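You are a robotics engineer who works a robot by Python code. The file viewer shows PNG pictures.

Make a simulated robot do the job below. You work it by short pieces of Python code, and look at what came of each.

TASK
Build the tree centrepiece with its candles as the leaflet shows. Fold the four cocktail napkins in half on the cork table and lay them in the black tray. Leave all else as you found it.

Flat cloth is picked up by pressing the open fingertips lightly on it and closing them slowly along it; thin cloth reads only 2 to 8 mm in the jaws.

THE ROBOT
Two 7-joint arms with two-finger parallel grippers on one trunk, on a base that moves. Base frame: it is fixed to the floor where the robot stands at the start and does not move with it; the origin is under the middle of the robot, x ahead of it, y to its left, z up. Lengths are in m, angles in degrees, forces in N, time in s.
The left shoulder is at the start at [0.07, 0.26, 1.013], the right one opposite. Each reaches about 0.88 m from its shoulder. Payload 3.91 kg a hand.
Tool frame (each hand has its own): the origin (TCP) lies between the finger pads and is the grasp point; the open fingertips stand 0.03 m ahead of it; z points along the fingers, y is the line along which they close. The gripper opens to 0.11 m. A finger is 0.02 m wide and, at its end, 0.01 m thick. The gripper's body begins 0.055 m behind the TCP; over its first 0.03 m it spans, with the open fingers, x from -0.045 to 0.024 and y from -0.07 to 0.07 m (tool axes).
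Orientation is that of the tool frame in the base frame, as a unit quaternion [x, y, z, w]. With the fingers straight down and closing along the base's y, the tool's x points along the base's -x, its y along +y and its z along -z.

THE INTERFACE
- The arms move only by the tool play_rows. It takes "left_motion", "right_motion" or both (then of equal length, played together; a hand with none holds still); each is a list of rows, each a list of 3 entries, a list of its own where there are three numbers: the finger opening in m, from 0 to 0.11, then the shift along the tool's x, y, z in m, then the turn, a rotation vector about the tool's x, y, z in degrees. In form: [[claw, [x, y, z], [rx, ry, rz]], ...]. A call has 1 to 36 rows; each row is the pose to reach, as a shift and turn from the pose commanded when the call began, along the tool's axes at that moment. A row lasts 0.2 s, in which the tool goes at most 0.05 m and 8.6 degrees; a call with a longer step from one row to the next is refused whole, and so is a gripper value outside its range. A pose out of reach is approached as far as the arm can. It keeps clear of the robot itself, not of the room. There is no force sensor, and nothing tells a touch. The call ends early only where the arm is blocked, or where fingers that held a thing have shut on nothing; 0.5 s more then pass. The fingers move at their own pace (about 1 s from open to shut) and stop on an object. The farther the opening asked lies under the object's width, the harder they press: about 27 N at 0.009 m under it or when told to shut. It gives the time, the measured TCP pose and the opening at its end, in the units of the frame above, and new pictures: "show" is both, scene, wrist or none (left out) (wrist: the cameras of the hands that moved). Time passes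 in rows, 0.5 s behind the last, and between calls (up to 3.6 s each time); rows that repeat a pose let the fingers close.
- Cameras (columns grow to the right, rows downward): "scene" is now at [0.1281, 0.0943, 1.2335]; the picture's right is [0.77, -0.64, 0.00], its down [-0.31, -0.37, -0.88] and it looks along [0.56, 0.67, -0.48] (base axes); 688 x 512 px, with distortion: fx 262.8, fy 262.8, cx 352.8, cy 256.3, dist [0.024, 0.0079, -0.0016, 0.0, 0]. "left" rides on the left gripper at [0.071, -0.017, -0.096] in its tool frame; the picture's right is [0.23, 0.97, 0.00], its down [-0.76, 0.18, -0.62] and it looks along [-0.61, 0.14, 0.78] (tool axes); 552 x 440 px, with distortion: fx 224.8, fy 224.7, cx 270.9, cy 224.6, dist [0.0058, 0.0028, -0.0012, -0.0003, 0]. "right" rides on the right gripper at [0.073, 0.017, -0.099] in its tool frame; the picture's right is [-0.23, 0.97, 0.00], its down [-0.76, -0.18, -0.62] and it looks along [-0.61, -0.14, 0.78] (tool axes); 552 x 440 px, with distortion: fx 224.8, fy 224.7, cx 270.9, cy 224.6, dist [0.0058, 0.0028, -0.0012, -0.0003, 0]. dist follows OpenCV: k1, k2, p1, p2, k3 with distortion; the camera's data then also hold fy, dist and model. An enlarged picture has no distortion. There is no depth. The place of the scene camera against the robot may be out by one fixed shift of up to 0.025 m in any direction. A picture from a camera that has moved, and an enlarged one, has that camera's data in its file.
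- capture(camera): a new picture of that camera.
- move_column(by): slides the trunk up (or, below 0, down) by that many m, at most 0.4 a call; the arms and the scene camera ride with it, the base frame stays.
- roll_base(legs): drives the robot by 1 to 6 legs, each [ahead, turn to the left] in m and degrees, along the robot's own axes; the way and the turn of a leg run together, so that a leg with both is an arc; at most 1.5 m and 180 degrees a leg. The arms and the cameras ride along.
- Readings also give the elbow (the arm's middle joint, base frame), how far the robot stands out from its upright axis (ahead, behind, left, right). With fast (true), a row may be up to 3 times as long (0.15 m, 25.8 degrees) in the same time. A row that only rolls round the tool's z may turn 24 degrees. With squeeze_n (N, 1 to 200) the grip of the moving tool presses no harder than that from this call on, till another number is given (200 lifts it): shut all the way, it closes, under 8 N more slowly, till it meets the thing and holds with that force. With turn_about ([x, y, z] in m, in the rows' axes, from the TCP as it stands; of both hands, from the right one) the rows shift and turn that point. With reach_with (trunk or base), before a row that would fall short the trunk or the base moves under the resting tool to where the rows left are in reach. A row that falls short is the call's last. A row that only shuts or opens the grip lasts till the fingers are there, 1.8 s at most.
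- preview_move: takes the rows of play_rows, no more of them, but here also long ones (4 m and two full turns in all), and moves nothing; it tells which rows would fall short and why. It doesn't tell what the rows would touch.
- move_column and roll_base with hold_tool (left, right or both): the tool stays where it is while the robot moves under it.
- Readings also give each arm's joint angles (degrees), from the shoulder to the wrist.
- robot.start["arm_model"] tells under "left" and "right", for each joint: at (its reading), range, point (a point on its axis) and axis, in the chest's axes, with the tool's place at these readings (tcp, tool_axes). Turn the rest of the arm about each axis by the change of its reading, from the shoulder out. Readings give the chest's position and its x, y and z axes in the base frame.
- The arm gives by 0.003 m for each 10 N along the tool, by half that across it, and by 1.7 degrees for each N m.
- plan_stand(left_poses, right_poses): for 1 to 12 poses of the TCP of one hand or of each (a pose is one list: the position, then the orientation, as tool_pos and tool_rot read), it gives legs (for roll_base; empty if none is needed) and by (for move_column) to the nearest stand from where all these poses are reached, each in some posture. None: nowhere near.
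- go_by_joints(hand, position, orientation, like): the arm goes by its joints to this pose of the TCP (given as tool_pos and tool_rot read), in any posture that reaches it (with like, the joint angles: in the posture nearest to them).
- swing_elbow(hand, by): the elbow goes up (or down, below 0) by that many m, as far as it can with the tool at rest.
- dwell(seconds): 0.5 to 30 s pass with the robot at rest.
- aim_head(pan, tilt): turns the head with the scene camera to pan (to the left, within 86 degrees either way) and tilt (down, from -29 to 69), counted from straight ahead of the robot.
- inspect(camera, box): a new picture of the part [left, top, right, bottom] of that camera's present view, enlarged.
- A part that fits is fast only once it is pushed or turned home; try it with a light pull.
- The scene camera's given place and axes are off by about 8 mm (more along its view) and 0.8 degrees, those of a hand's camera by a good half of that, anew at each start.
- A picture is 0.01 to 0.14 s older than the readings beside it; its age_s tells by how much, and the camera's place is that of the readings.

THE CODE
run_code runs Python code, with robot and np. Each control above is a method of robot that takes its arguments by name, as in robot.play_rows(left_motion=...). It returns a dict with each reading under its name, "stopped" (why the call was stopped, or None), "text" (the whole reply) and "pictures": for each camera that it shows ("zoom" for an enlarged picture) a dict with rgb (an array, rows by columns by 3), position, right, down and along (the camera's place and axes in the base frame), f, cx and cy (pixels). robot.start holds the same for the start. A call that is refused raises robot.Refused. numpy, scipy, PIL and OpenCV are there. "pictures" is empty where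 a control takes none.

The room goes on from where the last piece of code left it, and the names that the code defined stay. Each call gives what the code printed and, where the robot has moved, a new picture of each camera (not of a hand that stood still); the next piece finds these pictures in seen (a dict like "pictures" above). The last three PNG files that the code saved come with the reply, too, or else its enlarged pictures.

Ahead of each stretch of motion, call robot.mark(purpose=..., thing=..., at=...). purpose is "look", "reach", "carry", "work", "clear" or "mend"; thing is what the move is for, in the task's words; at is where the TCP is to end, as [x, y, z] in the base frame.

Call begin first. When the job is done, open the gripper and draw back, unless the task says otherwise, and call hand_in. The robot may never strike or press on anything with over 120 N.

Request:
begin()

```text
The code runs in /workdir/runs/start0.
time_s: 0.0
left_tool_pos: [0.4058, 0.5031, 0.9397]
left_tool_rot: [0.0, 1.0, 0.0, 0.0]
left_opening: 0.11
left_joint angles: [-14.8, 130.7, 12.8, 111.0, -68.3, 33.8, 127.8]
left_elbow: [0.164, 0.543, 1.249]
right_tool_pos: [0.4483, 0.0891, 1.0107]
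right_tool_rot: [0.0, 1.0, 0.0, 0.0]
right_opening: 0.11
right_joint angles: [144.5, -15.1, -118.7, 81.5, -49.8, 57.8, -165.5]
right_elbow: [0.29, -0.135, 1.296]
trunk travel left (down, up): [-0.523, 0.417]
robot x, y, heading: [-0.0035, 0.0021, -0.1]
stands out: [0.5, 0.28, 0.62, 0.33]
chest position: [0.0003, 0.0003, 1.0127]
chest axes: [[1.0, 0.0, -0.0001], [0.0, 1.0, -0.0003], [0.0001, 0.0003, 1.0]]
head pan, tilt: [50.3, 28.8]
at 0 s; pictures: scene, right, left
```

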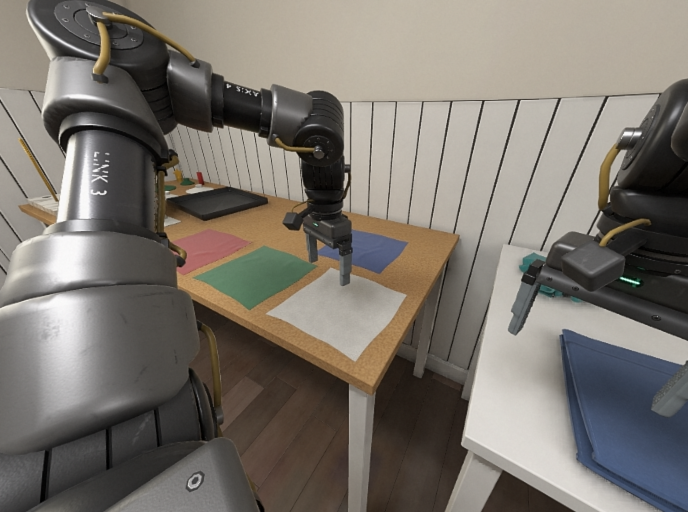

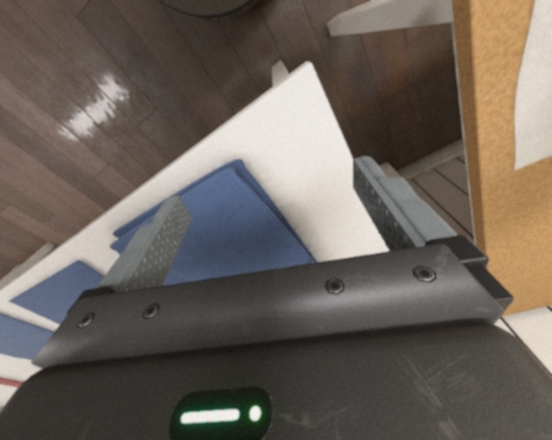

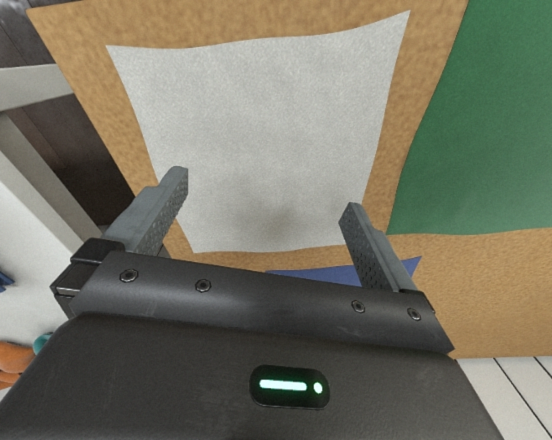

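```python
print(robot.start.keys())
print(robot.start['text'])
print(robot.start['arm_model'])
for k,v in robot.start['pictures'].items():
    print(k,{a:b for a,b in v.items() if a!='rgb'})
r=robot.inspect(camera='scene',box=[0,130,290,300])
r=robot.inspect(camera='scene',box=[150,180,470,400])
print(r['text'])
```

```text
dict_keys(['stopped', 'text', 'time_s', 'left_tool_pos', 'left_tool_rot', 'left_opening', 'left_joint angles', 'left_elbow', 'right_tool_pos', 'right_tool_rot', 'right_opening', 'right_joint angles', 'right_elbow', 'trunk travel left (down, up)', 'robot x, y, heading', 'stands out', 'chest position', 'chest axes', 'head pan, tilt', 'pictures', 'arm_model'])
time_s: 0.0
left_tool_pos: [0.4058, 0.5031, 0.9397]
left_tool_rot: [0.0, 1.0, 0.0, 0.0]
left_opening: 0.11
left_joint angles: [-14.8, 130.7, 12.8, 111.0, -68.3, 33.8, 127.8]
left_elbow: [0.164, 0.543, 1.249]
right_tool_pos: [0.4483, 0.0891, 1.0107]
right_tool_rot: [0.0, 1.0, 0.0, 0.0]
right_opening: 0.11
right_joint angles: [144.5, -15.1, -118.7, 81.5, -49.8, 57.8, -165.5]
right_elbow: [0.29, -0.135, 1.296]
trunk travel left (down, up): [-0.523, 0.417]
robot x, y, heading: [-0.0035, 0.0021, -0.1]
stands out: [0.5, 0.28, 0.62, 0.33]
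chest position: [0.0003, 0.0003, 1.0127]
chest axes: [[1.0, 0.0, -0.0001], [0.0, 1.0, -0.0003], [0.0001, 0.0003, 1.0]]
head pan, tilt: [50.3, 28.8]
{'left': {'at': [-14.85, 130.69, 12.8, 111.0, -68.28, 33.82, 127.84], 'range': [[-66.0, 170.0], [-23.0, 147.0], [-147.0, 147.0], [2.0, 144.0], [-84.0, 84.0], [-115.0, 115.0], [-172.0, 172.0]], 'point': [[0.0699, 0.1875, 0.0001], [0.0699, 0.2599, 0.0002], [0.0888, 0.3459, 0.0717], [0.1636, 0.5422, 0.236], [0.3791, 0.4682, 0.1819], [0.4055, 0.5024, 0.1175], [0.4055, 0.5024, 0.0625]], 'axis': [[0.0, -1.0, -0.0003], [0.9666, 0.0001, -0.2561], [-0.167, -0.7581, -0.6305], [0.0248, 0.636, -0.7713], [-0.5092, -0.6559, -0.5572], [-0.7901, 0.613, 0.0003], [-0.0002, -0.0008, 1.0]], 'slides': [False, False, False, False, False, False, False], 'tcp': [0.4056, 0.5025, -0.0725], 'tool_axes': [[-1.0, -0.0006, -0.0002], [-0.0006, 1.0, 0.0008], [0.0002, 0.0008, -1.0]]}, 'right': {'at': [144.51, -15.15, -118.69, 81.47, -49.82, 57.78, -165.54], 'range': [[-66.0, 170.0], [-23.0, 147.0], [-147.0, 147.0], [2.0, 144.0], [-84.0, 84.0], [-115.0, 115.0], [-172.0, 172.0]], 'point': [[0.0699, -0.1881, 0.0], [0.0699, -0.2604, 0.0], [0.1335, -0.2308, 0.0892], [0.2899, -0.1354, 0.283], [0.3844, 0.0721, 0.2296], [0.4479, 0.0885, 0.1883], [0.4479, 0.0885, 0.1333]], 'axis': [[0.0, -1.0, -0.0003], [0.8142, 0.0002, -0.5805], [0.5604, 0.2611, 0.786], [-0.7871, 0.4633, 0.4072], [0.5159, 0.1326, 0.8463], [-0.2495, 0.9684, 0.0004], [0.0004, 0.0005, -1.0]], 'slides': [False, False, False, False, False, False, False], 'tcp': [0.448, 0.0886, -0.0017], 'tool_axes': [[-1.0, 0.0002, -0.0004], [0.0002, 1.0, 0.0005], [0.0004, 0.0005, -1.0]]}}
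scene {'position': array([0.1281, 0.0943, 1.2335]), 'right': array([ 7.698e-01, -6.383e-01,  1.000e-04]), 'down': array([-0.3079, -0.3715, -0.8759]), 'along': array([ 0.5591,  0.6743, -0.4825]), 'f': 262.8, 'cx': 352.8, 'cy': 256.3, 'fy': 262.8, 'dist': array([ 0.024 ,  0.0079, -0.0016,  0.    ,  0.    ]), 'model': 'radial', 'age_s': 0.054}
right {'position': array([0.3747, 0.1056, 1.11  ]), 'right': array([ 2.278e-01,  9.737e-01, -1.000e-04]), 'down': array([ 0.7622, -0.1782,  0.6224]), 'along': array([ 0.606 , -0.1419, -0.7827]), 'f': 224.8, 'cx': 270.9, 'cy': 224.6, 'fy': 224.7, 'dist': array([ 0.0058,  0.0028, -0.0012, -0.0003,  0.    ]), 'model': 'radial', 'age_s': 0.023}
left {'position': array([0.3338, 0.4861, 1.0375]), 'right': array([-2.277e-01,  9.737e-01,  6.000e-04]), 'down': array([0.7624, 0.1778, 0.6223]), 'along': array([ 0.6058,  0.1421, -0.7828]), 'f': 224.8, 'cx': 270.9, 'cy': 224.6, 'fy': 224.7, 'dist': array([ 0.0058,  0.0028, -0.0012, -0.0003,  0.    ]), 'model': 'radial', 'age_s': 0.049}
2.18 times; it has an f, cx and cy of its own
at 0 s; pictures: 002_zoom.png, 003_zoom.png
```

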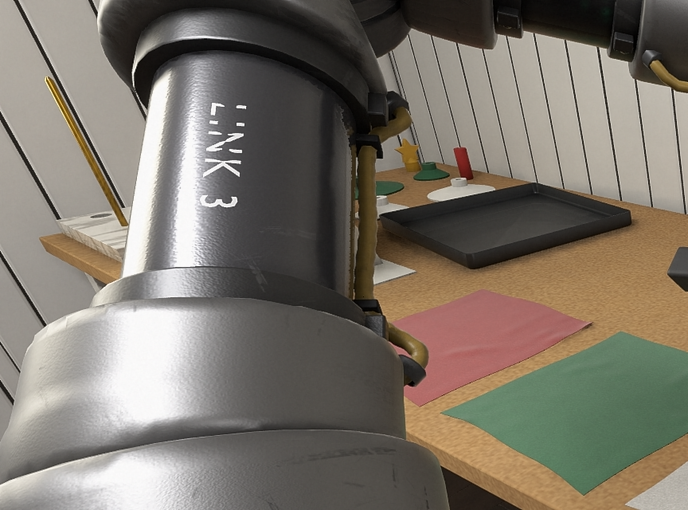

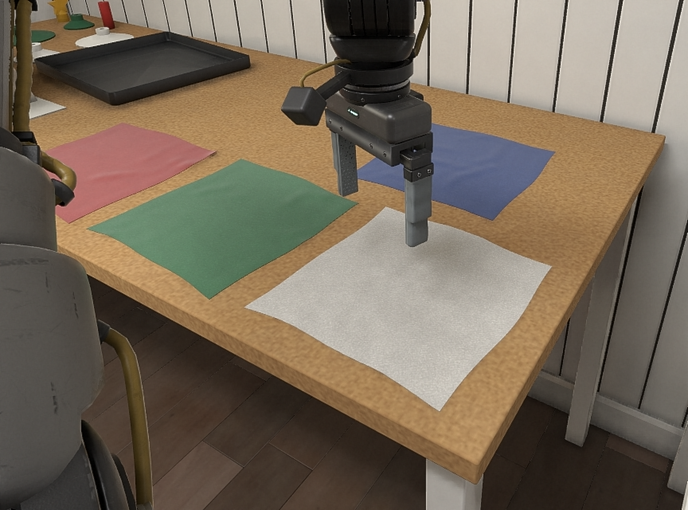

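```python
import cv2
from PIL import Image
from scipy.spatial.transform import Rotation as R, Slerp
np.set_printoptions(precision=4,suppress=True,linewidth=160)
def ray(p,u,v):
    f=p['f'];fy=p.get('fy',f)
    K=np.array([[f,0,p['cx']],[0,fy,p['cy']],[0,0,1.]])
    if 'dist' in p and p['dist'] is not None:
        xy=cv2.undistortPoints(np.array([[[u,v]]],float),K,np.array(p['dist'],float))[0,0]
    else: xy=np.array([(u-p['cx'])/f,(v-p['cy'])/fy])
    d=xy[0]*np.array(p['right'])+xy[1]*np.array(p['down'])+np.array(p['along'])
    return np.array(p['position']),d/np.linalg.norm(d)
def onz(p,u,v,z):
    o,d=ray(p,u,v); return o+d*(z-o[2])/d[2]
def proj(p,X):
    X=np.atleast_2d(np.array(X,float))-np.array(p['position'])
    M=np.array([p['right'],p['down'],p['along']]); c=X@M.T
    f=p['f'];fy=p.get('fy',f)
    K=np.array([[f,0,p['cx']],[0,fy,p['cy']],[0,0,1.]])
    dist=np.array(p['dist'],float) if 'dist' in p and p['dist'] is not None else np.zeros(5)
    uv,_=cv2.projectPoints(c.reshape(-1,1,3),np.zeros(3),np.zeros(3),K,dist)
    return uv.reshape(-1,2)
def tri(*obs):
    A=np.zeros((3,3));b=np.zeros(3);rs=[]
    for p,u,v in obs:
        o,d=ray(p,u,v);M=np.eye(3)-np.outer(d,d);A+=M;b+=M@o;rs.append((o,d))
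    X=np.linalg.solve(A,b)
    return X,[float(np.linalg.norm(np.cross(X-o,d))) for o,d in rs]
S0=robot.start['pictures']['scene'];L0=robot.start['pictures']['left'];R0=robot.start['pictures']['right']
def save(p,name,scale=1,box=None):
    im=Image.fromarray(p['rgb'] if isinstance(p,dict) else p)
    if box: im=im.crop(box)
    if scale!=1: im=im.resize((int(im.width*scale),int(im.height*scale)),Image.LANCZOS)
    im.save(name)
# white napkin corners
print(tri((S0,266,314),(L0,409,11)))
print(tri((S0,355,361),(L0,106,45)))
print(tri((S0,407,294),(L0,193,253)))
print(tri((S0,319,266),(L0,386,234)))
print(tri((S0,371,393),(L0,28,9)))
save(L0,'a.png',2)
save(S0,'b.png',2)
```

```text
(array([0.2841, 0.5872, 0.811 ]), [0.010590167124234495, 0.010590167124234596])
(array([0.3602, 0.3612, 0.8073]), [0.004528842993720013, 0.00452884299371993])
(array([0.5881, 0.4305, 0.8132]), [0.003719029656040991, 0.003719029656040889])
(array([0.4614, 0.6452, 0.8517]), [0.0004309070306182022, 0.0004309070306182201])
(array([0.3506, 0.3004, 0.7907]), [0.007904466238311217, 0.007904466238311146])
at 0 s; pictures: a.png, b.png
```

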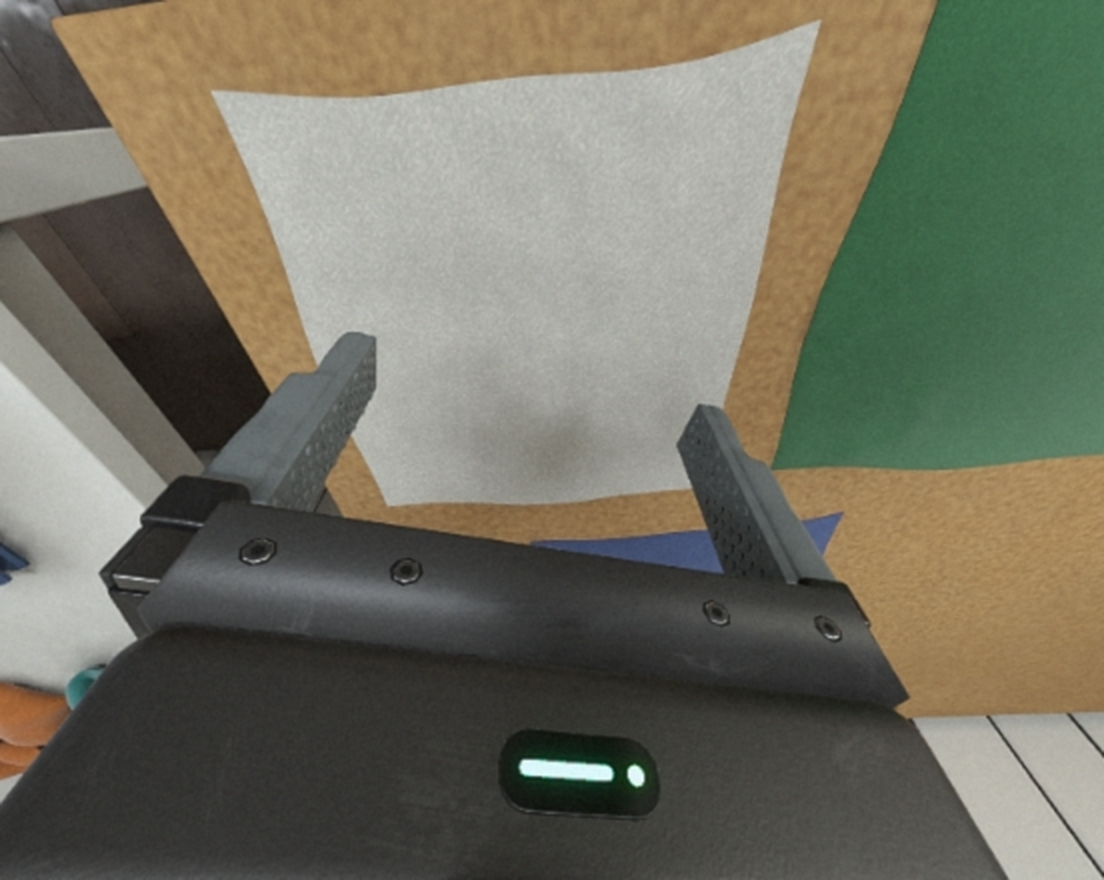

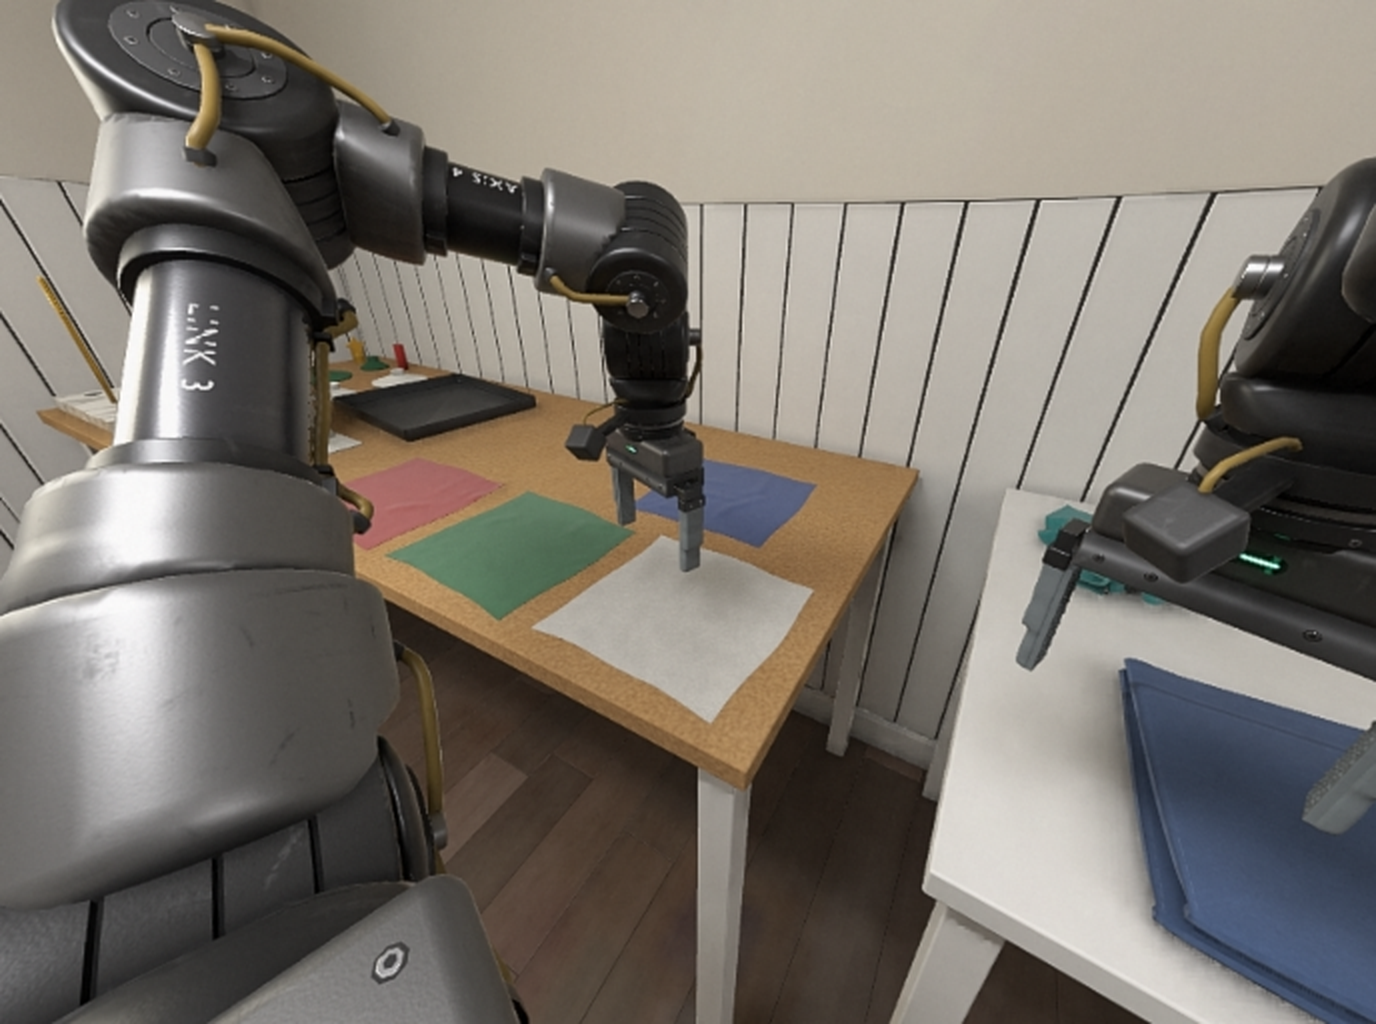

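```python
def topview(p,z,xr,yr,res=0.002,grid=0.1):
    xs=np.arange(xr[1],xr[0],-res); ys=np.arange(yr[1],yr[0],-res)
    X,Y=np.meshgrid(xs,ys,indexing='ij')
    P=np.stack([X.ravel(),Y.ravel(),np.full(X.size,z)],1)
    c=(P-np.array(p['position']))@np.array([p['right'],p['down'],p['along']]).T
    ok=c[:,2]>0.02
    x=c[:,0]/np.maximum(c[:,2],0.02);y=c[:,1]/np.maximum(c[:,2],0.02)
    r2=x*x+y*y
    if 'dist' in p and p['dist'] is not None:
        k1,k2,p1,p2,k3=p['dist']; rad=1+k1*r2+k2*r2*r2+k3*r2**3
        x,y=x*rad+2*p1*x*y+p2*(r2+2*x*x),y*rad+p1*(r2+2*y*y)+2*p2*x*y
    u=(x*p['f']+p['cx']);v=(y*p.get('fy',p['f'])+p['cy'])
    u[~ok]=-1e3
    im=cv2.remap(p['rgb'],u.reshape(X.shape).astype(np.float32),v.reshape(X.shape).astype(np.float32),cv2.INTER_CUBIC)
    im=np.ascontiguousarray(im)
    if grid:
        for gx in np.arange(np.ceil(xr[0]/grid)*grid,xr[1],grid):
            r=int(round((xr[1]-gx)/res)); cv2.line(im,(0,r),(im.shape[1],r),(0,255,255),1) if False else None
            cv2.putText(im,'%.2f'%gx,(2,r),cv2.FONT_HERSHEY_SIMPLEX,0.4,(255,255,0),1)
            for gy in np.arange(np.ceil(yr[0]/grid)*grid,yr[1],grid):
                c_=int(round((yr[1]-gy)/res)); cv2.drawMarker(im,(c_,r),(0,255,255),cv2.MARKER_CROSS,5,1)
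        for gy in np.arange(np.ceil(yr[0]/grid)*grid,yr[1],grid):
            c_=int(round((yr[1]-gy)/res)); cv2.putText(im,'%.2f'%gy,(c_-12,12),cv2.FONT_HERSHEY_SIMPLEX,0.4,(255,255,0),1)
    return im
save(topview(S0,0.805,(-0.4,1.2),(-0.4,2.2),0.0025),'a.png')
for n,(u,v) in dict(c1=(372,393),c2=(459,235),cfar=(19,206),edge=(195,297),wc=(462,442),wc2=(503,245)).items(): print(n,onz(S0,u,v,0.805))
```

```text
c1 [0.3367 0.2937 0.805 ]
c2 [1.0574 0.5596 0.805 ]
cfar [-0.2848  2.0827  0.805 ]
edge [0.1655 0.786  0.805 ]
wc [0.3868 0.1551 0.805 ]
wc2 [1.0977 0.41   0.805 ]
at 0 s; pictures: a.png
```

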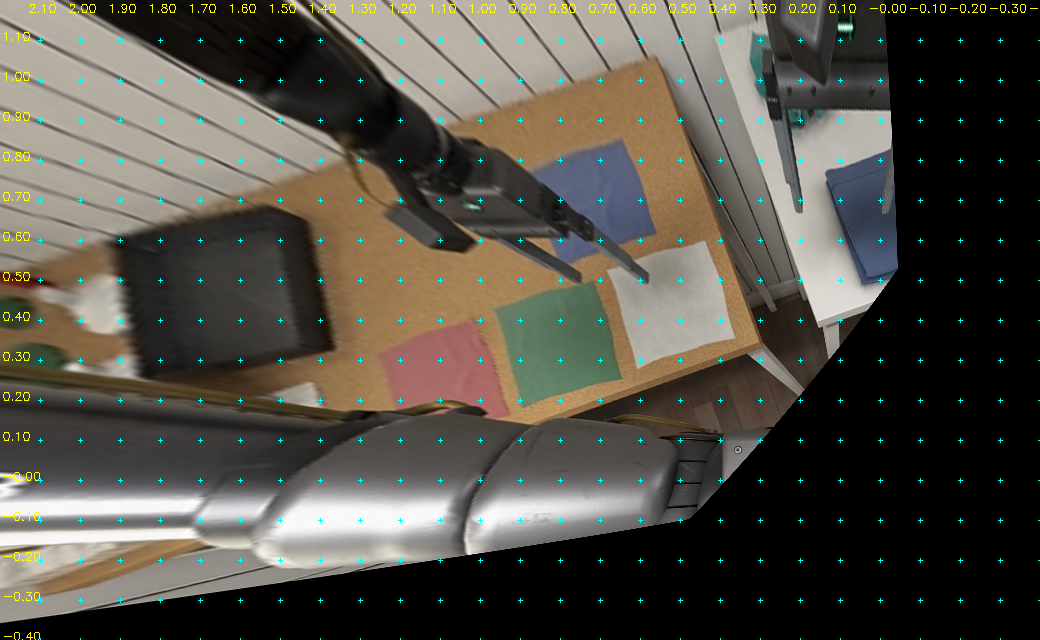

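```python
robot.mark(purpose='look',thing='way to the tree centrepiece',at=[0.4058,0.5031,0.9397])
r=robot.aim_head(pan=86,tilt=30)
print(r['text'])
S1=r['pictures']['scene']
save(S1,'a.png',2)
```

```text
time_s: 1.4
left_tool_pos: [0.4058, 0.5031, 0.9397]
left_tool_rot: [0.0, 1.0, 0.0, 0.0]
left_opening: 0.11
left_joint angles: [-14.8, 130.7, 12.8, 111.0, -68.3, 33.8, 127.8]
left_elbow: [0.164, 0.543, 1.249]
right_tool_pos: [0.4483, 0.0892, 1.0107]
right_tool_rot: [0.0, 1.0, 0.0, 0.0]
right_opening: 0.11
right_joint angles: [144.5, -15.1, -118.7, 81.5, -49.8, 57.8, -165.5]
right_elbow: [0.29, -0.135, 1.296]
trunk travel left (down, up): [-0.523, 0.417]
robot x, y, heading: [-0.0035, 0.0021, -0.1]
stands out: [0.5, 0.28, 0.62, 0.33]
chest position: [0.0002, 0.0003, 1.0127]
chest axes: [[1.0, 0.0, -0.0001], [0.0, 1.0, -0.0003], [0.0001, 0.0003, 1.0]]
head pan, tilt: [86.0, 30.0]
at 1 s; pictures: scene, a.png
```

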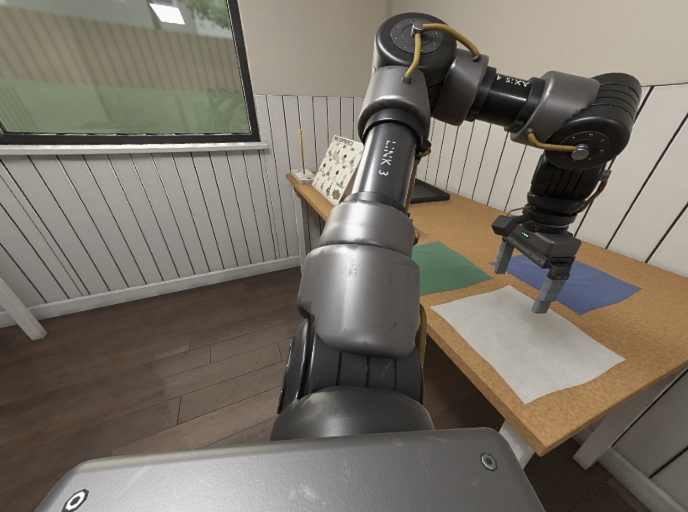

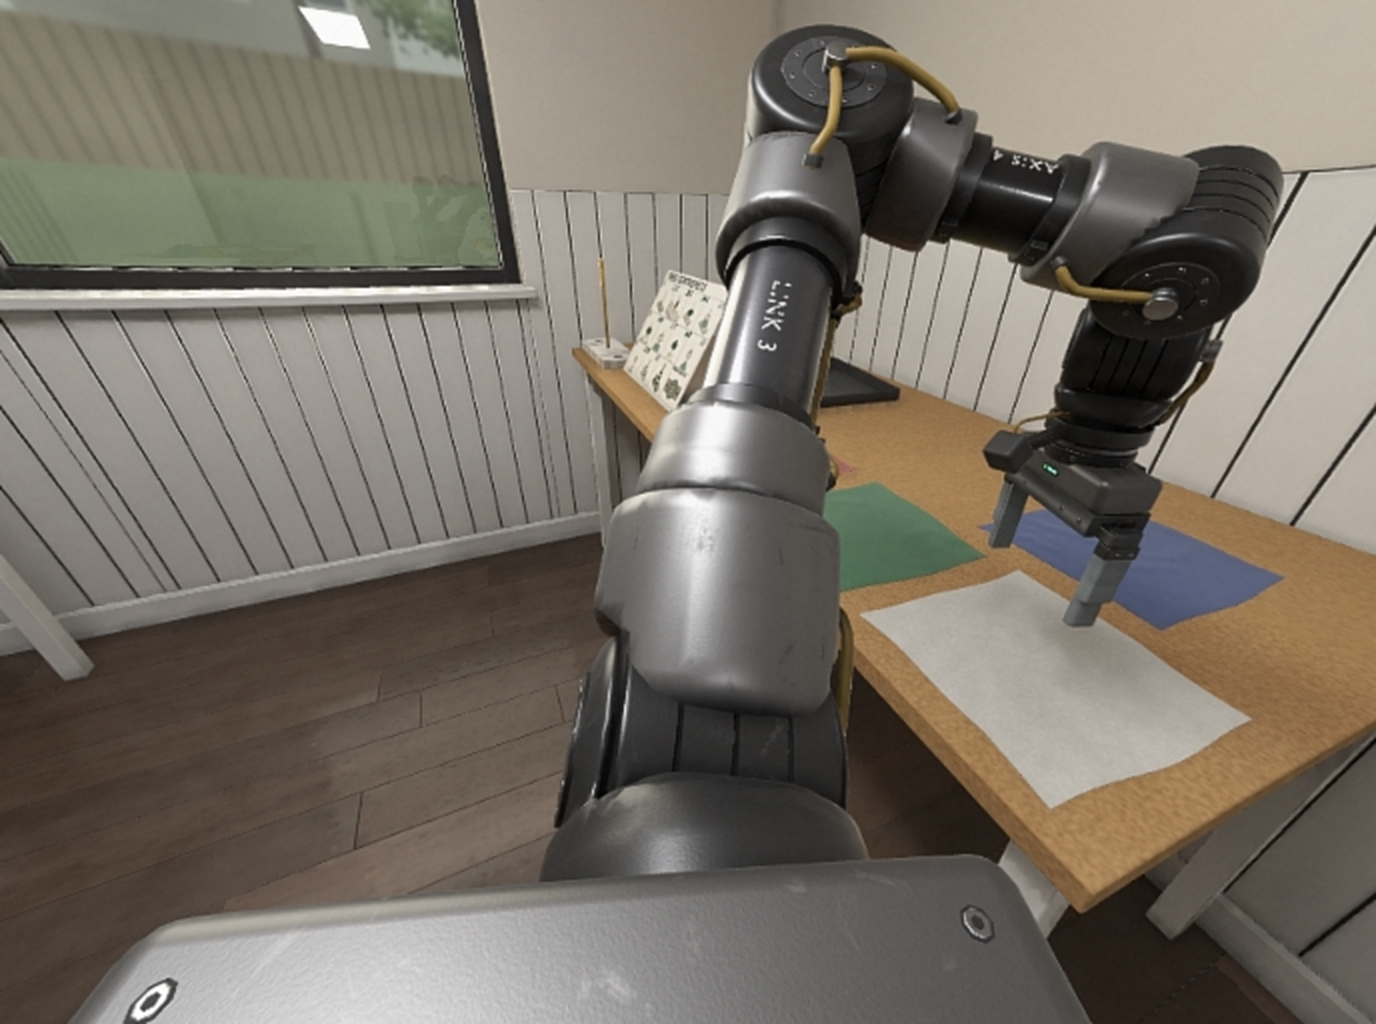

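```python
r=robot.inspect(camera='scene',box=[270,115,400,215]); Z1=r['pictures']['zoom']
print({a:b for a,b in S1.items() if a!='rgb'})
def tb(P):  # table coords: n (into table), s (left)
    P=np.array(P); a=np.radians(19.2); return np.array([P[0]*np.cos(a)+P[1]*np.sin(a),-P[0]*np.sin(a)+P[1]*np.cos(a),P[2]])
for n,(u,v) in dict(w1=(300,265),w2=(45,319),leg=(37,338)).items(): print(n,onz(S1,u,v,0),tb(onz(S1,u,v,0)))
for n,(u,v) in dict(c1=(541,447),cfar=(286,175),rodbase=(304,176),lf1=(312,185),lf2=(335,205)).items(): print(n,onz(S1,u,v,0.805),tb(onz(S1,u,v,0.805)))
print(tri((S0,266,314),(S1,430,306)),tri((S0,355,361),(S1,526,403)),tri((S0,407,294),(S1,625,359)))
print(tri((S0,20,138),(S1,301,129)))
```

```text
{'position': array([0.0587, 0.1212, 1.2309]), 'right': array([ 0.9975, -0.0701, -0.0001]), 'down': array([-0.0352, -0.4996, -0.8655]), 'along': array([ 0.0606,  0.8634, -0.5009]), 'f': 262.8, 'cx': 352.8, 'cy': 256.3, 'fy': 262.8, 'dist': array([ 0.024 ,  0.0079, -0.0016,  0.    ,  0.    ]), 'model': 'radial', 'age_s': 0.027}
w1 [-0.2686  2.1223  0.    ] [0.4443 2.0926 0.    ]
w2 [-1.8155  1.5747  0.    ] [-1.1967  2.0841  0.    ]
leg [-1.7137  1.4092  0.    ] [-1.155   1.8944  0.    ]
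c1 [0.3381 0.2979 0.805 ] [0.4173 0.1701 0.805 ]
cfar [-0.2695  1.9992  0.805 ] [0.4029 1.9767 0.805 ]
rodbase [-0.1441  1.9637  0.805 ] [0.5098 1.9019 0.805 ]
lf1 [-0.0757  1.7313  0.805 ] [0.4979 1.6599 0.805 ]
lf2 [0.0587 1.3587 0.805 ] [0.5023 1.2638 0.805 ]
(array([0.2743, 0.5874, 0.8183]), [0.000883726212204188, 0.0008837262122043849]) (array([0.345 , 0.3489, 0.8252]), [0.0014313251292726347, 0.0014313251292726115]) (array([0.5973, 0.4342, 0.8065]), [0.0032408525243135, 0.003240852524313403])
(array([-0.1111,  1.7433,  1.1117]), [0.0050827442972763235, 0.0050827442972760685])
at 1 s; pictures: 006_zoom.png
```

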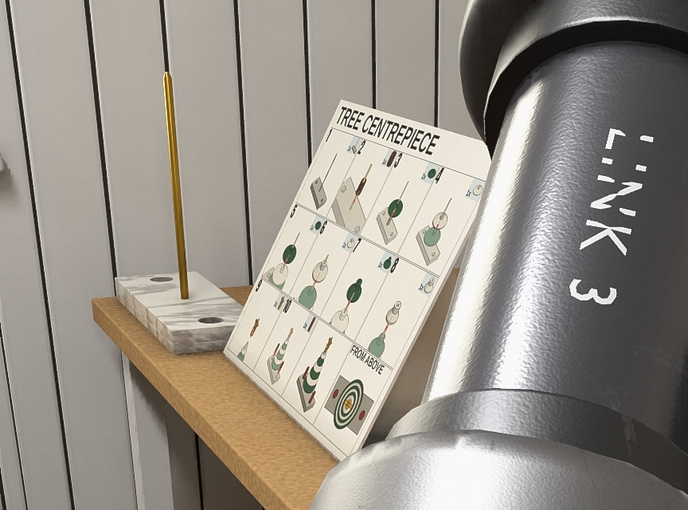

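```python
for z in (0.805,0.815):
  for n,(u,v) in dict(star=(180,181),gs=(187,183),candle=(201,184),w=(199,189),g=(170,189),w2=(167,196),trayFR=(204,220),trayBR=(268,203)).items(): print(z,n,tb(onz(S0,u,v,z)))
AM=robot.start['arm_model']
def fk(h,q,pts=False):
    m=AM[h];Rm=np.eye(3);t=np.zeros(3);P=[]
    for i in range(7):
        p=np.array(m['point'][i]);a=np.array(m['axis'][i]);a=a/np.linalg.norm(a)
        P.append(Rm@p+t)
        Ri=R.from_rotvec(a*np.radians(q[i]-m['at'][i])).as_matrix()
        t=t+Rm@(p-Ri@p);Rm=Rm@Ri
    pos=Rm@np.array(m['tcp'])+t; rot=Rm@np.array(m['tool_axes']).T
    return (pos,rot,np.array(P)) if pts else (pos,rot)
for h in ('left','right'):
    p,r_,P=fk(h,[0,0,0,0,0,0,0],True);print(h,p,'\n',r_,'\n',P)
from scipy.optimize import least_squares
def ik(h,pos,rot,q0,elbow=None,we=0.02,wq=1e-5,margin=3):
    m=AM[h];lo=np.array(m['range'])[:,0]+margin;hi=np.array(m['range'])[:,1]-margin
    q0=np.clip(q0,lo+1e-3,hi-1e-3)
    def f(q):
        p,r_,P=fk(h,q,True)
        e=[p-pos,0.2*R.from_matrix(r_@rot.T).as_rotvec(),wq*(q-q0)]
        if elbow is not None:e.append(we*(P[3]-elbow))
        return np.concatenate(e)
    s=least_squares(f,q0,bounds=(lo,hi));e=f(s.x)
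    return s.x,np.linalg.norm(e[:6]),fk(h,s.x,True)[2]
DOWN=R.from_quat([0,1,0,0]).as_matrix()
rng=np.random.default_rng(0)
for pos in ([0.36,0.2,-0.07],[0.36,0.2,-0.2],[0.36,0.2,-0.3]):
    print(pos)
    for k in range(10):
        q,e,P=ik('left',np.array(pos),DOWN,np.array([rng.uniform(*x) for x in AM['left']['range']]),elbow=np.array([0.2,0.26,-0.3]),we=0.005)
        if e<0.003:print(q.round(0),P[3])
```

```text
0.805 star [1.1163 2.0042 0.805 ]
0.805 gs [1.1096 1.912  0.805 ]
0.805 candle [1.1432 1.8127 0.805 ]
0.805 w [1.0617 1.7045 0.805 ]
0.805 g [0.9673 1.8455 0.805 ]
0.805 w2 [0.8767 1.7054 0.805 ]
0.805 trayFR [0.7608 1.1881 0.805 ]
0.805 trayBR [1.0864 1.1374 0.805 ]
0.815 star [1.0938 1.9585 0.815 ]
0.815 gs [1.0873 1.8685 0.815 ]
0.815 candle [1.1201 1.7715 0.815 ]
0.815 w [1.0405 1.6659 0.815 ]
0.815 g [0.9483 1.8035 0.815 ]
0.815 w2 [0.8598 1.6667 0.815 ]
0.815 trayFR [0.7466 1.1615 0.815 ]
0.815 trayBR [1.0646 1.1119 0.815 ]
left [ 0.0702  0.2601 -0.8778] 
 [[-1.     -0.0002  0.0003]
 [-0.0002  1.      0.0002]
 [-0.0003  0.0002 -1.    ]] 
 [[ 0.0699  0.1875  0.0001]
 [ 0.0699  0.2599  0.0002]
 [ 0.0699  0.2599 -0.1132]
 [ 0.1009  0.26   -0.3781]
 [ 0.07    0.2601 -0.6102]
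 [ 0.07    0.26   -0.6878]
 [ 0.07    0.26   -0.7428]]
right [ 0.0699 -0.2602 -0.878 ] 
 [[-1.     -0.      0.    ]
 [-0.      1.      0.0002]
 [-0.      0.0002 -1.    ]] 
 [[ 0.0699 -0.1881  0.    ]
 [ 0.0699 -0.2604 -0.    ]
 [ 0.0699 -0.2604 -0.1135]
 [ 0.1009 -0.2603 -0.3784]
 [ 0.0698 -0.2603 -0.6105]
 [ 0.0698 -0.2603 -0.688 ]
 [ 0.0698 -0.2603 -0.743 ]]
[0.36, 0.2, -0.07]
[ 126.   34.  -89.  137.  -81.   35. -163.] [0.3376 0.4457 0.1947]
[ 126.   34.  -89.  137.  -81.   35. -163.] [0.3376 0.4457 0.1947]
[0.36, 0.2, -0.2]
[0.36, 0.2, -0.3]
at 1 s; pictures: none, as the robot has not moved
```

```python
for z in (0.05,0.15,0.25):
    print(z,[onz(R0,u,v,z).round(3) for u,v in [(163,2),(185,13),(208,16),(235,12),(256,1)]])
r=robot.inspect(camera='right',box=[130,0,330,100])
def Rtool(yaw,pitch,roll=0):
    # pitch: 90 = straight down, 0 = horizontal along yaw; camera side (tool x) up/back...
    return R.from_euler('z',yaw,degrees=True).as_matrix()@R.from_euler('y',-(90-pitch),degrees=True).as_matrix()@DOWN@R.from_euler('z',roll,degrees=True).as_matrix()
print(Rtool(0,0),Rtool(0,0,180))
def sols(h,pos,rot,n=25):
    out=[]
    for k in range(n):
        q,e,P=ik(h,np.array(pos,float),rot,np.array([rng.uniform(*x) for x in AM[h]['range']]),wq=1e-6)
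        if e<0.002:out.append((q,P))
    out.sort(key=lambda a:a[1][3][1])
    return out
for pos,rot in (([0.4,0.2,-0.1],Rtool(0,90)),([0.5,0.26,-0.35],Rtool(0,90)),([0.5,0.26,-0.2],Rtool(0,45)),([0.5,0.26,-0.2],Rtool(0,45,180))):
    print(pos)
    s=sols('left',pos,rot)
    for q,P in s[::max(1,len(s)//5)]:print('  ',q.round(0),P[3])
```

```text
0.05 [array([ 0.187, -0.221,  0.05 ]), array([ 0.228, -0.162,  0.05 ]), array([ 0.252, -0.088,  0.05 ]), array([0.263, 0.006, 0.05 ]), array([0.254, 0.083, 0.05 ])]
0.15 [array([ 0.205, -0.19 ,  0.15 ]), array([ 0.241, -0.137,  0.15 ]), array([ 0.264, -0.07 ,  0.15 ]), array([0.274, 0.015, 0.15 ]), array([0.266, 0.085, 0.15 ])]
0.25 [array([ 0.223, -0.16 ,  0.25 ]), array([ 0.255, -0.112,  0.25 ]), array([ 0.275, -0.052,  0.25 ]), array([0.284, 0.024, 0.25 ]), array([0.277, 0.087, 0.25 ])]
[[-0.  0.  1.]
 [ 0.  1.  0.]
 [-1.  0. -0.]] [[ 0.  0.  1.]
 [ 0. -1.  0.]
 [ 1.  0. -0.]]
[0.4, 0.2, -0.1]
[0.5, 0.26, -0.35]
   [  95.   34. -117.  104.  -65.   -2.  159.] [0.3995 0.4474 0.015 ]
   [  92.   35. -113.  104.  -69.   -3.  158.] [0.3972 0.452  0.0024]
   [  85.   36. -100.  102.  -78.   -6.  156.] [ 0.391   0.4598 -0.0312]
   [ 83.  37. -96. 102. -81.  -8. 155.] [ 0.3888  0.4611 -0.043 ]
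   [ 83.  37. -96. 102. -81.  -8. 155.] [ 0.3888  0.4611 -0.043 ]
   [ 83.  37. -96. 102. -81.  -8. 155.] [ 0.3888  0.4611 -0.043 ]
[0.5, 0.26, -0.2]
   [ 125.   27. -143.  140.  -53.  -48. -169.] [0.3681 0.4142 0.177 ]
   [ 125.   27. -142.  140.  -53.  -48. -169.] [0.3681 0.4143 0.1769]
   [ 119.   32. -131.  141.  -65.  -47. -167.] [0.3718 0.4412 0.1415]
   [ 114.   35. -124.  141.  -72.  -46. -166.] [0.3738 0.4534 0.1193]
   [  37.   38.  -50.  140.   50. -112.   10.] [ 0.273   0.4741 -0.2385]
[0.5, 0.26, -0.2]
   [ 125.   26. -144.  140.  -51.  -48.   11.] [0.3675 0.41   0.1815]
   [ 120.   31. -133.  141.  -63.  -47.   13.] [0.3712 0.4375 0.1474]
   [ 114.   35. -124.  141.  -73.  -46.   14.] [0.3739 0.4541 0.118 ]
   [ 114.   35. -124.  141.  -73.  -46.   14.] [0.3739 0.4542 0.1179]
   [ 114.   35. -124.  141.  -73.  -46.   14.] [0.3739 0.4542 0.1179]
   [  39.   40.  -54.  140.   53. -112. -169.] [ 0.2788  0.4826 -0.2253]
   [  39.   40.  -54.  140.   53. -112. -169.] [ 0.2788  0.4826 -0.2253]
   [  39.   40.  -54.  140.   53. -112. -169.] [ 0.2788  0.4826 -0.2253]
   [  39.   40.  -54.  140.   53. -112. -169.] [ 0.2788  0.4826 -0.2253]
at 1 s; pictures: 007_zoom.png
```

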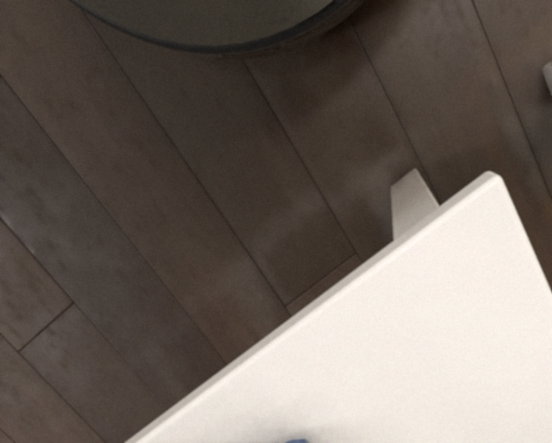

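```python
for q in ([20,10,-20,125,0,-80,0],[30,15,-20,120,10,-90,0],[35,15,-15,115,10,-90,0],[25,15,-20,125,10,-90,0]):
    p,r_,P=fk('left',q,True);print(q,p,'\n z',r_[:,2],'x',r_[:,0],'elbow',P[3],'wrist',P[5])
for pos,rot in (([0.52,0.22,-0.1],Rtool(-10,30,180)),([0.5,0.2,-0.15],Rtool(-15,30,180))):
    print(pos)
    s=sols('left',pos,rot,40)
    for q,P in s[::max(1,len(s)//7)]:print('  ',q.round(0),P[3])
rows=[[0.11,[0.05*t,-0.44*t,0],[0,0,0]] for t in np.linspace(0.1,1,10)]
print(robot.preview_move(right_motion=rows)['text'])
```

```text
[20, 10, -20, 125, 0, -80, 0] [ 0.5859  0.1753 -0.2172] 
 z [ 0.877  -0.1154 -0.4664] x [-0.4003  0.3612 -0.8422] elbow [ 0.2253  0.3152 -0.3416] wrist [ 0.4192  0.1972 -0.1287]
[30, 15, -20, 120, 10, -90, 0] [ 0.6236  0.2446 -0.1814] 
 z [ 0.8474  0.059  -0.5276] x [-0.5241  0.2518 -0.8136] elbow [ 0.2792  0.3477 -0.304 ] wrist [ 0.4625  0.2334 -0.0812]
[35, 15, -15, 115, 10, -90, 0] [ 0.6544  0.2874 -0.1479] 
 z [ 0.8529  0.1289 -0.5059] x [-0.5216  0.1691 -0.8363] elbow [ 0.3052  0.3501 -0.2836] wrist [ 0.4923  0.2629 -0.0518]
[25, 15, -20, 125, 10, -90, 0] [ 0.5938  0.2354 -0.1994] 
 z [ 0.8445  0.0225 -0.5351] x [-0.5224  0.2553 -0.8136] elbow [ 0.2519  0.3477 -0.3211] wrist [ 0.4332  0.2312 -0.0978]
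[0.52, 0.22, -0.1]
[0.5, 0.2, -0.15]
right hand would fall short: row 7, 8, 9, 10 (row 7: joint 3, 7 at its end (1 is at the shoulder); short by 0.04 m and 0.0 degrees; another posture of the arm reaches the last pose; with reach_with the robot looks for a place from which the rows are in reach)
at 1 s; pictures: scene
```

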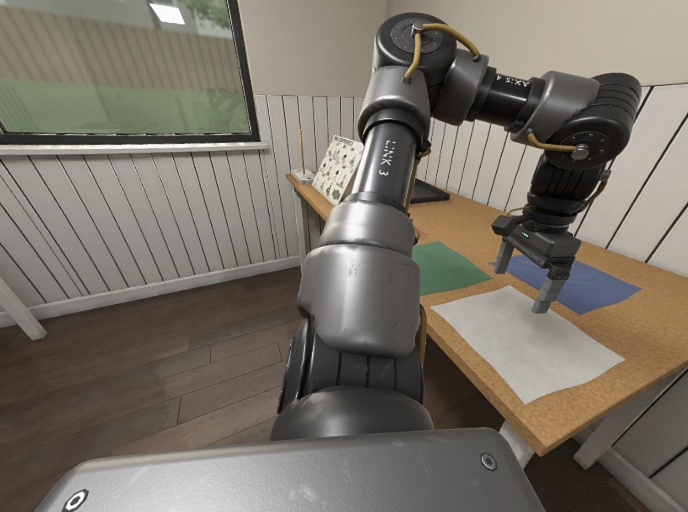

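```python
def brief(r):
    ks=['time_s','stopped','left_tool_pos','left_tool_rot','left_opening','left_joint angles','left_elbow','right_tool_pos','right_tool_rot','right_opening','right_joint angles','right_elbow','robot x, y, heading','chest position','trunk travel left (down, up)','stands out','head pan, tilt']
    for k in ks:
        if k in r: print(k,r[k])
robot.mark(purpose='reach',thing='tree centrepiece',at=[-0.17,1.76,1.29])
r=robot.move_column(by=0.35)
r=robot.roll_base(legs=[[0,58]])
brief(r); last=r
```

```text
time_s 9.3
stopped None
left_tool_pos [-0.204, 0.6133, 1.2895]
left_tool_rot [-0.48, 0.877, 0.0, 0.0]
left_opening 0.11
left_joint angles [-14.9, 130.7, 12.8, 111.0, -68.3, 33.8, 127.8]
left_elbow [-0.369, 0.431, 1.598]
right_tool_pos [0.1673, 0.426, 1.3603]
right_tool_rot [-0.48, 0.877, 0.0, 0.0]
right_opening 0.11
right_joint angles [144.5, -15.2, -118.7, 81.4, -49.8, 57.8, -165.5]
right_elbow [0.27, 0.172, 1.645]
robot x, y, heading [0.0004, -0.0026, 57.3]
chest position [0.0007, 0.0004, 1.3625]
trunk travel left (down, up) [-0.873, 0.067]
stands out [0.5, 0.28, 0.62, 0.33]
head pan, tilt [86.0, 30.0]
at 9 s; pictures: scene, right, left
```

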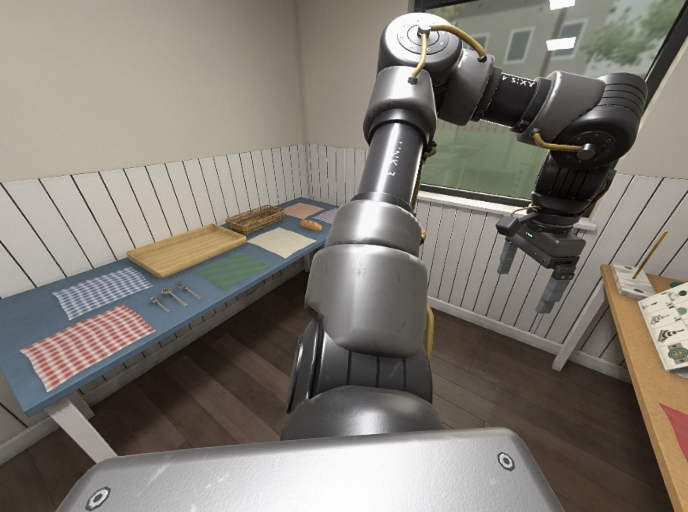

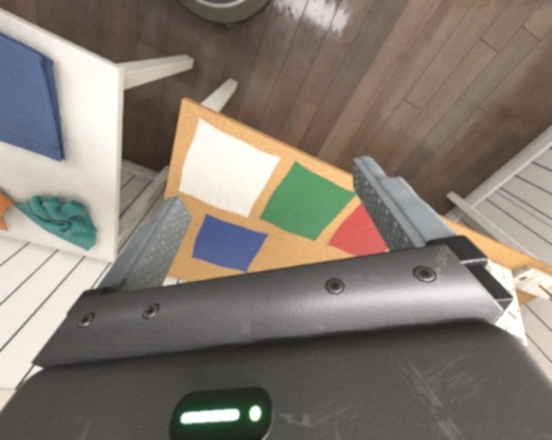

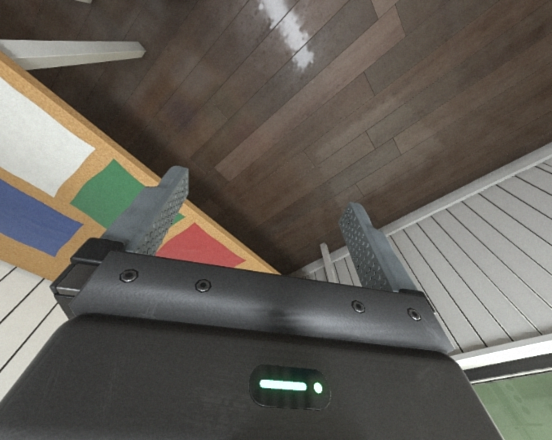

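```python
S2=seen['scene'];L2=seen['left'];R2=seen['right']
for n,(u,v) in dict(b1=(28,414),b2=(300,256)).items(): print(n,tb(onz(S2,u,v,0.78)))
for n,(u,v) in dict(w1=(430,306),w2=(620,380),leg=(556,368)).items(): print(n,tb(onz(S2,u,v,0)))
X,e=tri((S1,301,129),(S2,667,231),(S0,20,138));print('rodtop',tb(X),e)
X,e=tri((S1,286,175),(S2,600,265),(S0,19,206));print('corner',tb(X),e)
for a in [((L0,409,11),(R2,280,157),(L2,96,149)),((L0,106,45),(R2,199,118)),((L0,193,253),(R2,178,189))]:
    X,e=tri(*a);print(X,tb(X),e)
```

```text
b1 [-1.0701 -0.0086  0.78  ]
b2 [-1.0744  1.0999  0.78  ]
w1 [-0.4822  2.0418  0.    ]
w2 [0.7711 2.0344 0.    ]
leg [0.4441 1.907  0.    ]
rodtop [0.4673 1.6961 1.1092] [0.0047675151303557825, 0.00819097190420461, 0.007913343852611018]
corner [0.3776 1.835  0.843 ] [0.006077471047915795, 0.011557231921666812, 0.013260254973387908]
[0.2882 0.5907 0.7799] [0.4665 0.4631 0.7799] [0.002149252290285059, 0.007027770424043662, 0.005127642014832658]
[0.3691 0.3406 0.774 ] [0.4606 0.2002 0.774 ] [0.00018977851239883916, 0.00018977851239873267]
[0.6189 0.4184 0.7749] [0.7221 0.1916 0.7749] [0.005742344362627271, 0.005742344362627351]
at 9 s; pictures: none, as the robot has not moved
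```

```python
TA=19.2
def bt(n,s,z=0):
    a=np.radians(TA);return np.array([n*np.cos(a)-s*np.sin(a),n*np.sin(a)+s*np.cos(a),z])
def simlegs(st,legs,N=30):
    x,y,h=st;path=[(x,y,h)]
    for d,t in legs:
        for i in range(N):
            hm=np.radians(h+t/N/2);x+=d/N*np.cos(hm);y+=d/N*np.sin(hm);h+=t/N;path.append((x,y,h))
    return np.array(path)
legs=[[0.12,67],[0.88,0],[0.28,-108]]
p=simlegs((0,0,57.3-TA),legs);print(p[-1])
hh=np.radians(p[:,2]);print('left hand max s',(p[:,1]+0.406*np.sin(hh)+0.58*np.cos(hh)).max(),'min n',(p[:,0]+0.164*np.cos(hh)-0.62*np.sin(hh)).min())
robot.mark(purpose='reach',thing='tree centrepiece',at=bt(0.36,1.66,1.29).tolist())
r=robot.roll_base(legs=legs);brief(r)
if not r['stopped']:
    r=robot.aim_head(pan=20,tilt=45);last=r
    S3=r['pictures']['scene'];save(S3,'a.png',2)
```

```text
[-0.0425  1.1442 -2.9   ]
left hand max s 1.8298513349240992 min n -0.83588215460987
time_s 21.6
stopped None
left_tool_pos [-0.163, 1.6591, 1.2889]
left_tool_rot [-0.138, 0.99, 0.0, 0.0]
left_opening 0.11
left_joint angles [-14.9, 130.6, 12.8, 111.0, -68.3, 33.8, 127.8]
left_elbow [-0.406, 1.631, 1.598]
right_tool_pos [-0.0088, 1.2722, 1.3606]
right_tool_rot [-0.138, 0.99, 0.0, 0.0]
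right_opening 0.11
right_joint angles [144.5, -15.2, -118.8, 81.4, -49.7, 57.8, -165.6]
right_elbow [-0.1, 1.013, 1.645]
robot x, y, heading [-0.4158, 1.0639, 15.8]
chest position [-0.4159, 1.0643, 1.3625]
trunk travel left (down, up) [-0.873, 0.067]
stands out [0.5, 0.28, 0.63, 0.33]
head pan, tilt [86.0, 30.0]
at 23 s; pictures: scene, right, left, a.png
```

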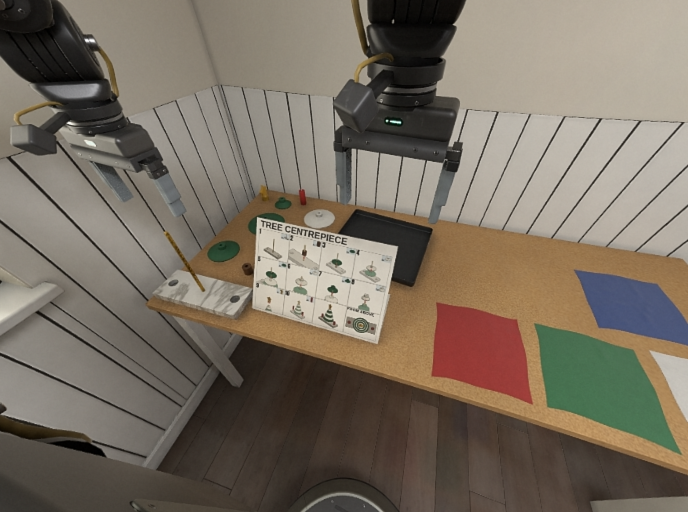

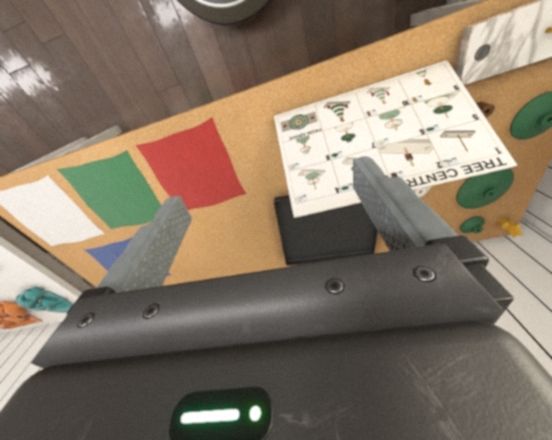

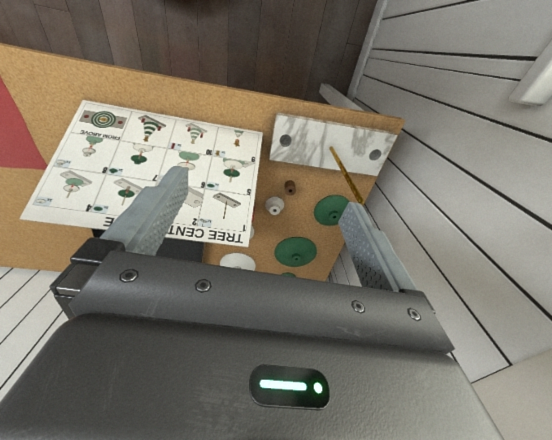

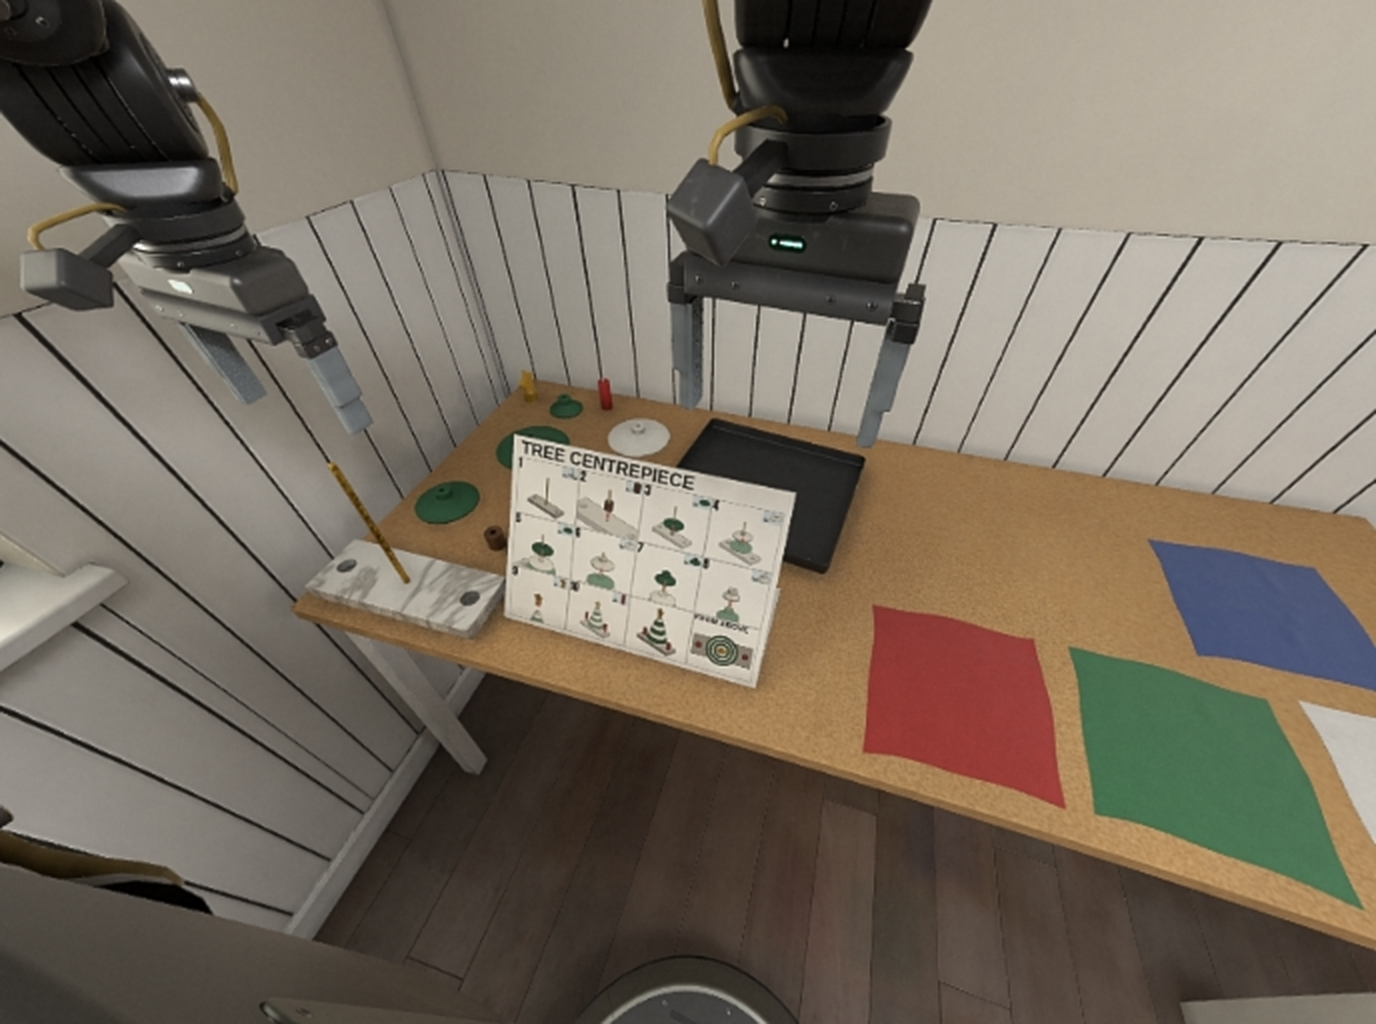

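```python
L3=seen['left'];R3=seen['right']
def zoom(cam,box):
    return robot.inspect(camera=cam,box=[int(round(b)) for b in box])['pictures']['zoom']
a=zoom('scene',[245,212,335,280]);b=zoom('scene',[315,230,405,298]);c=zoom('scene',[245,258,335,326]);d=zoom('scene',[310,280,400,348])
save(np.hstack([a['rgb'],b['rgb']]),'a.png');save(np.hstack([c['rgb'],d['rgb']]),'b.png')
e=zoom('scene',[240,210,410,350]);save(e,'c.png',1.6)
```

```text
at 23 s; pictures: a.png, b.png, c.png
```

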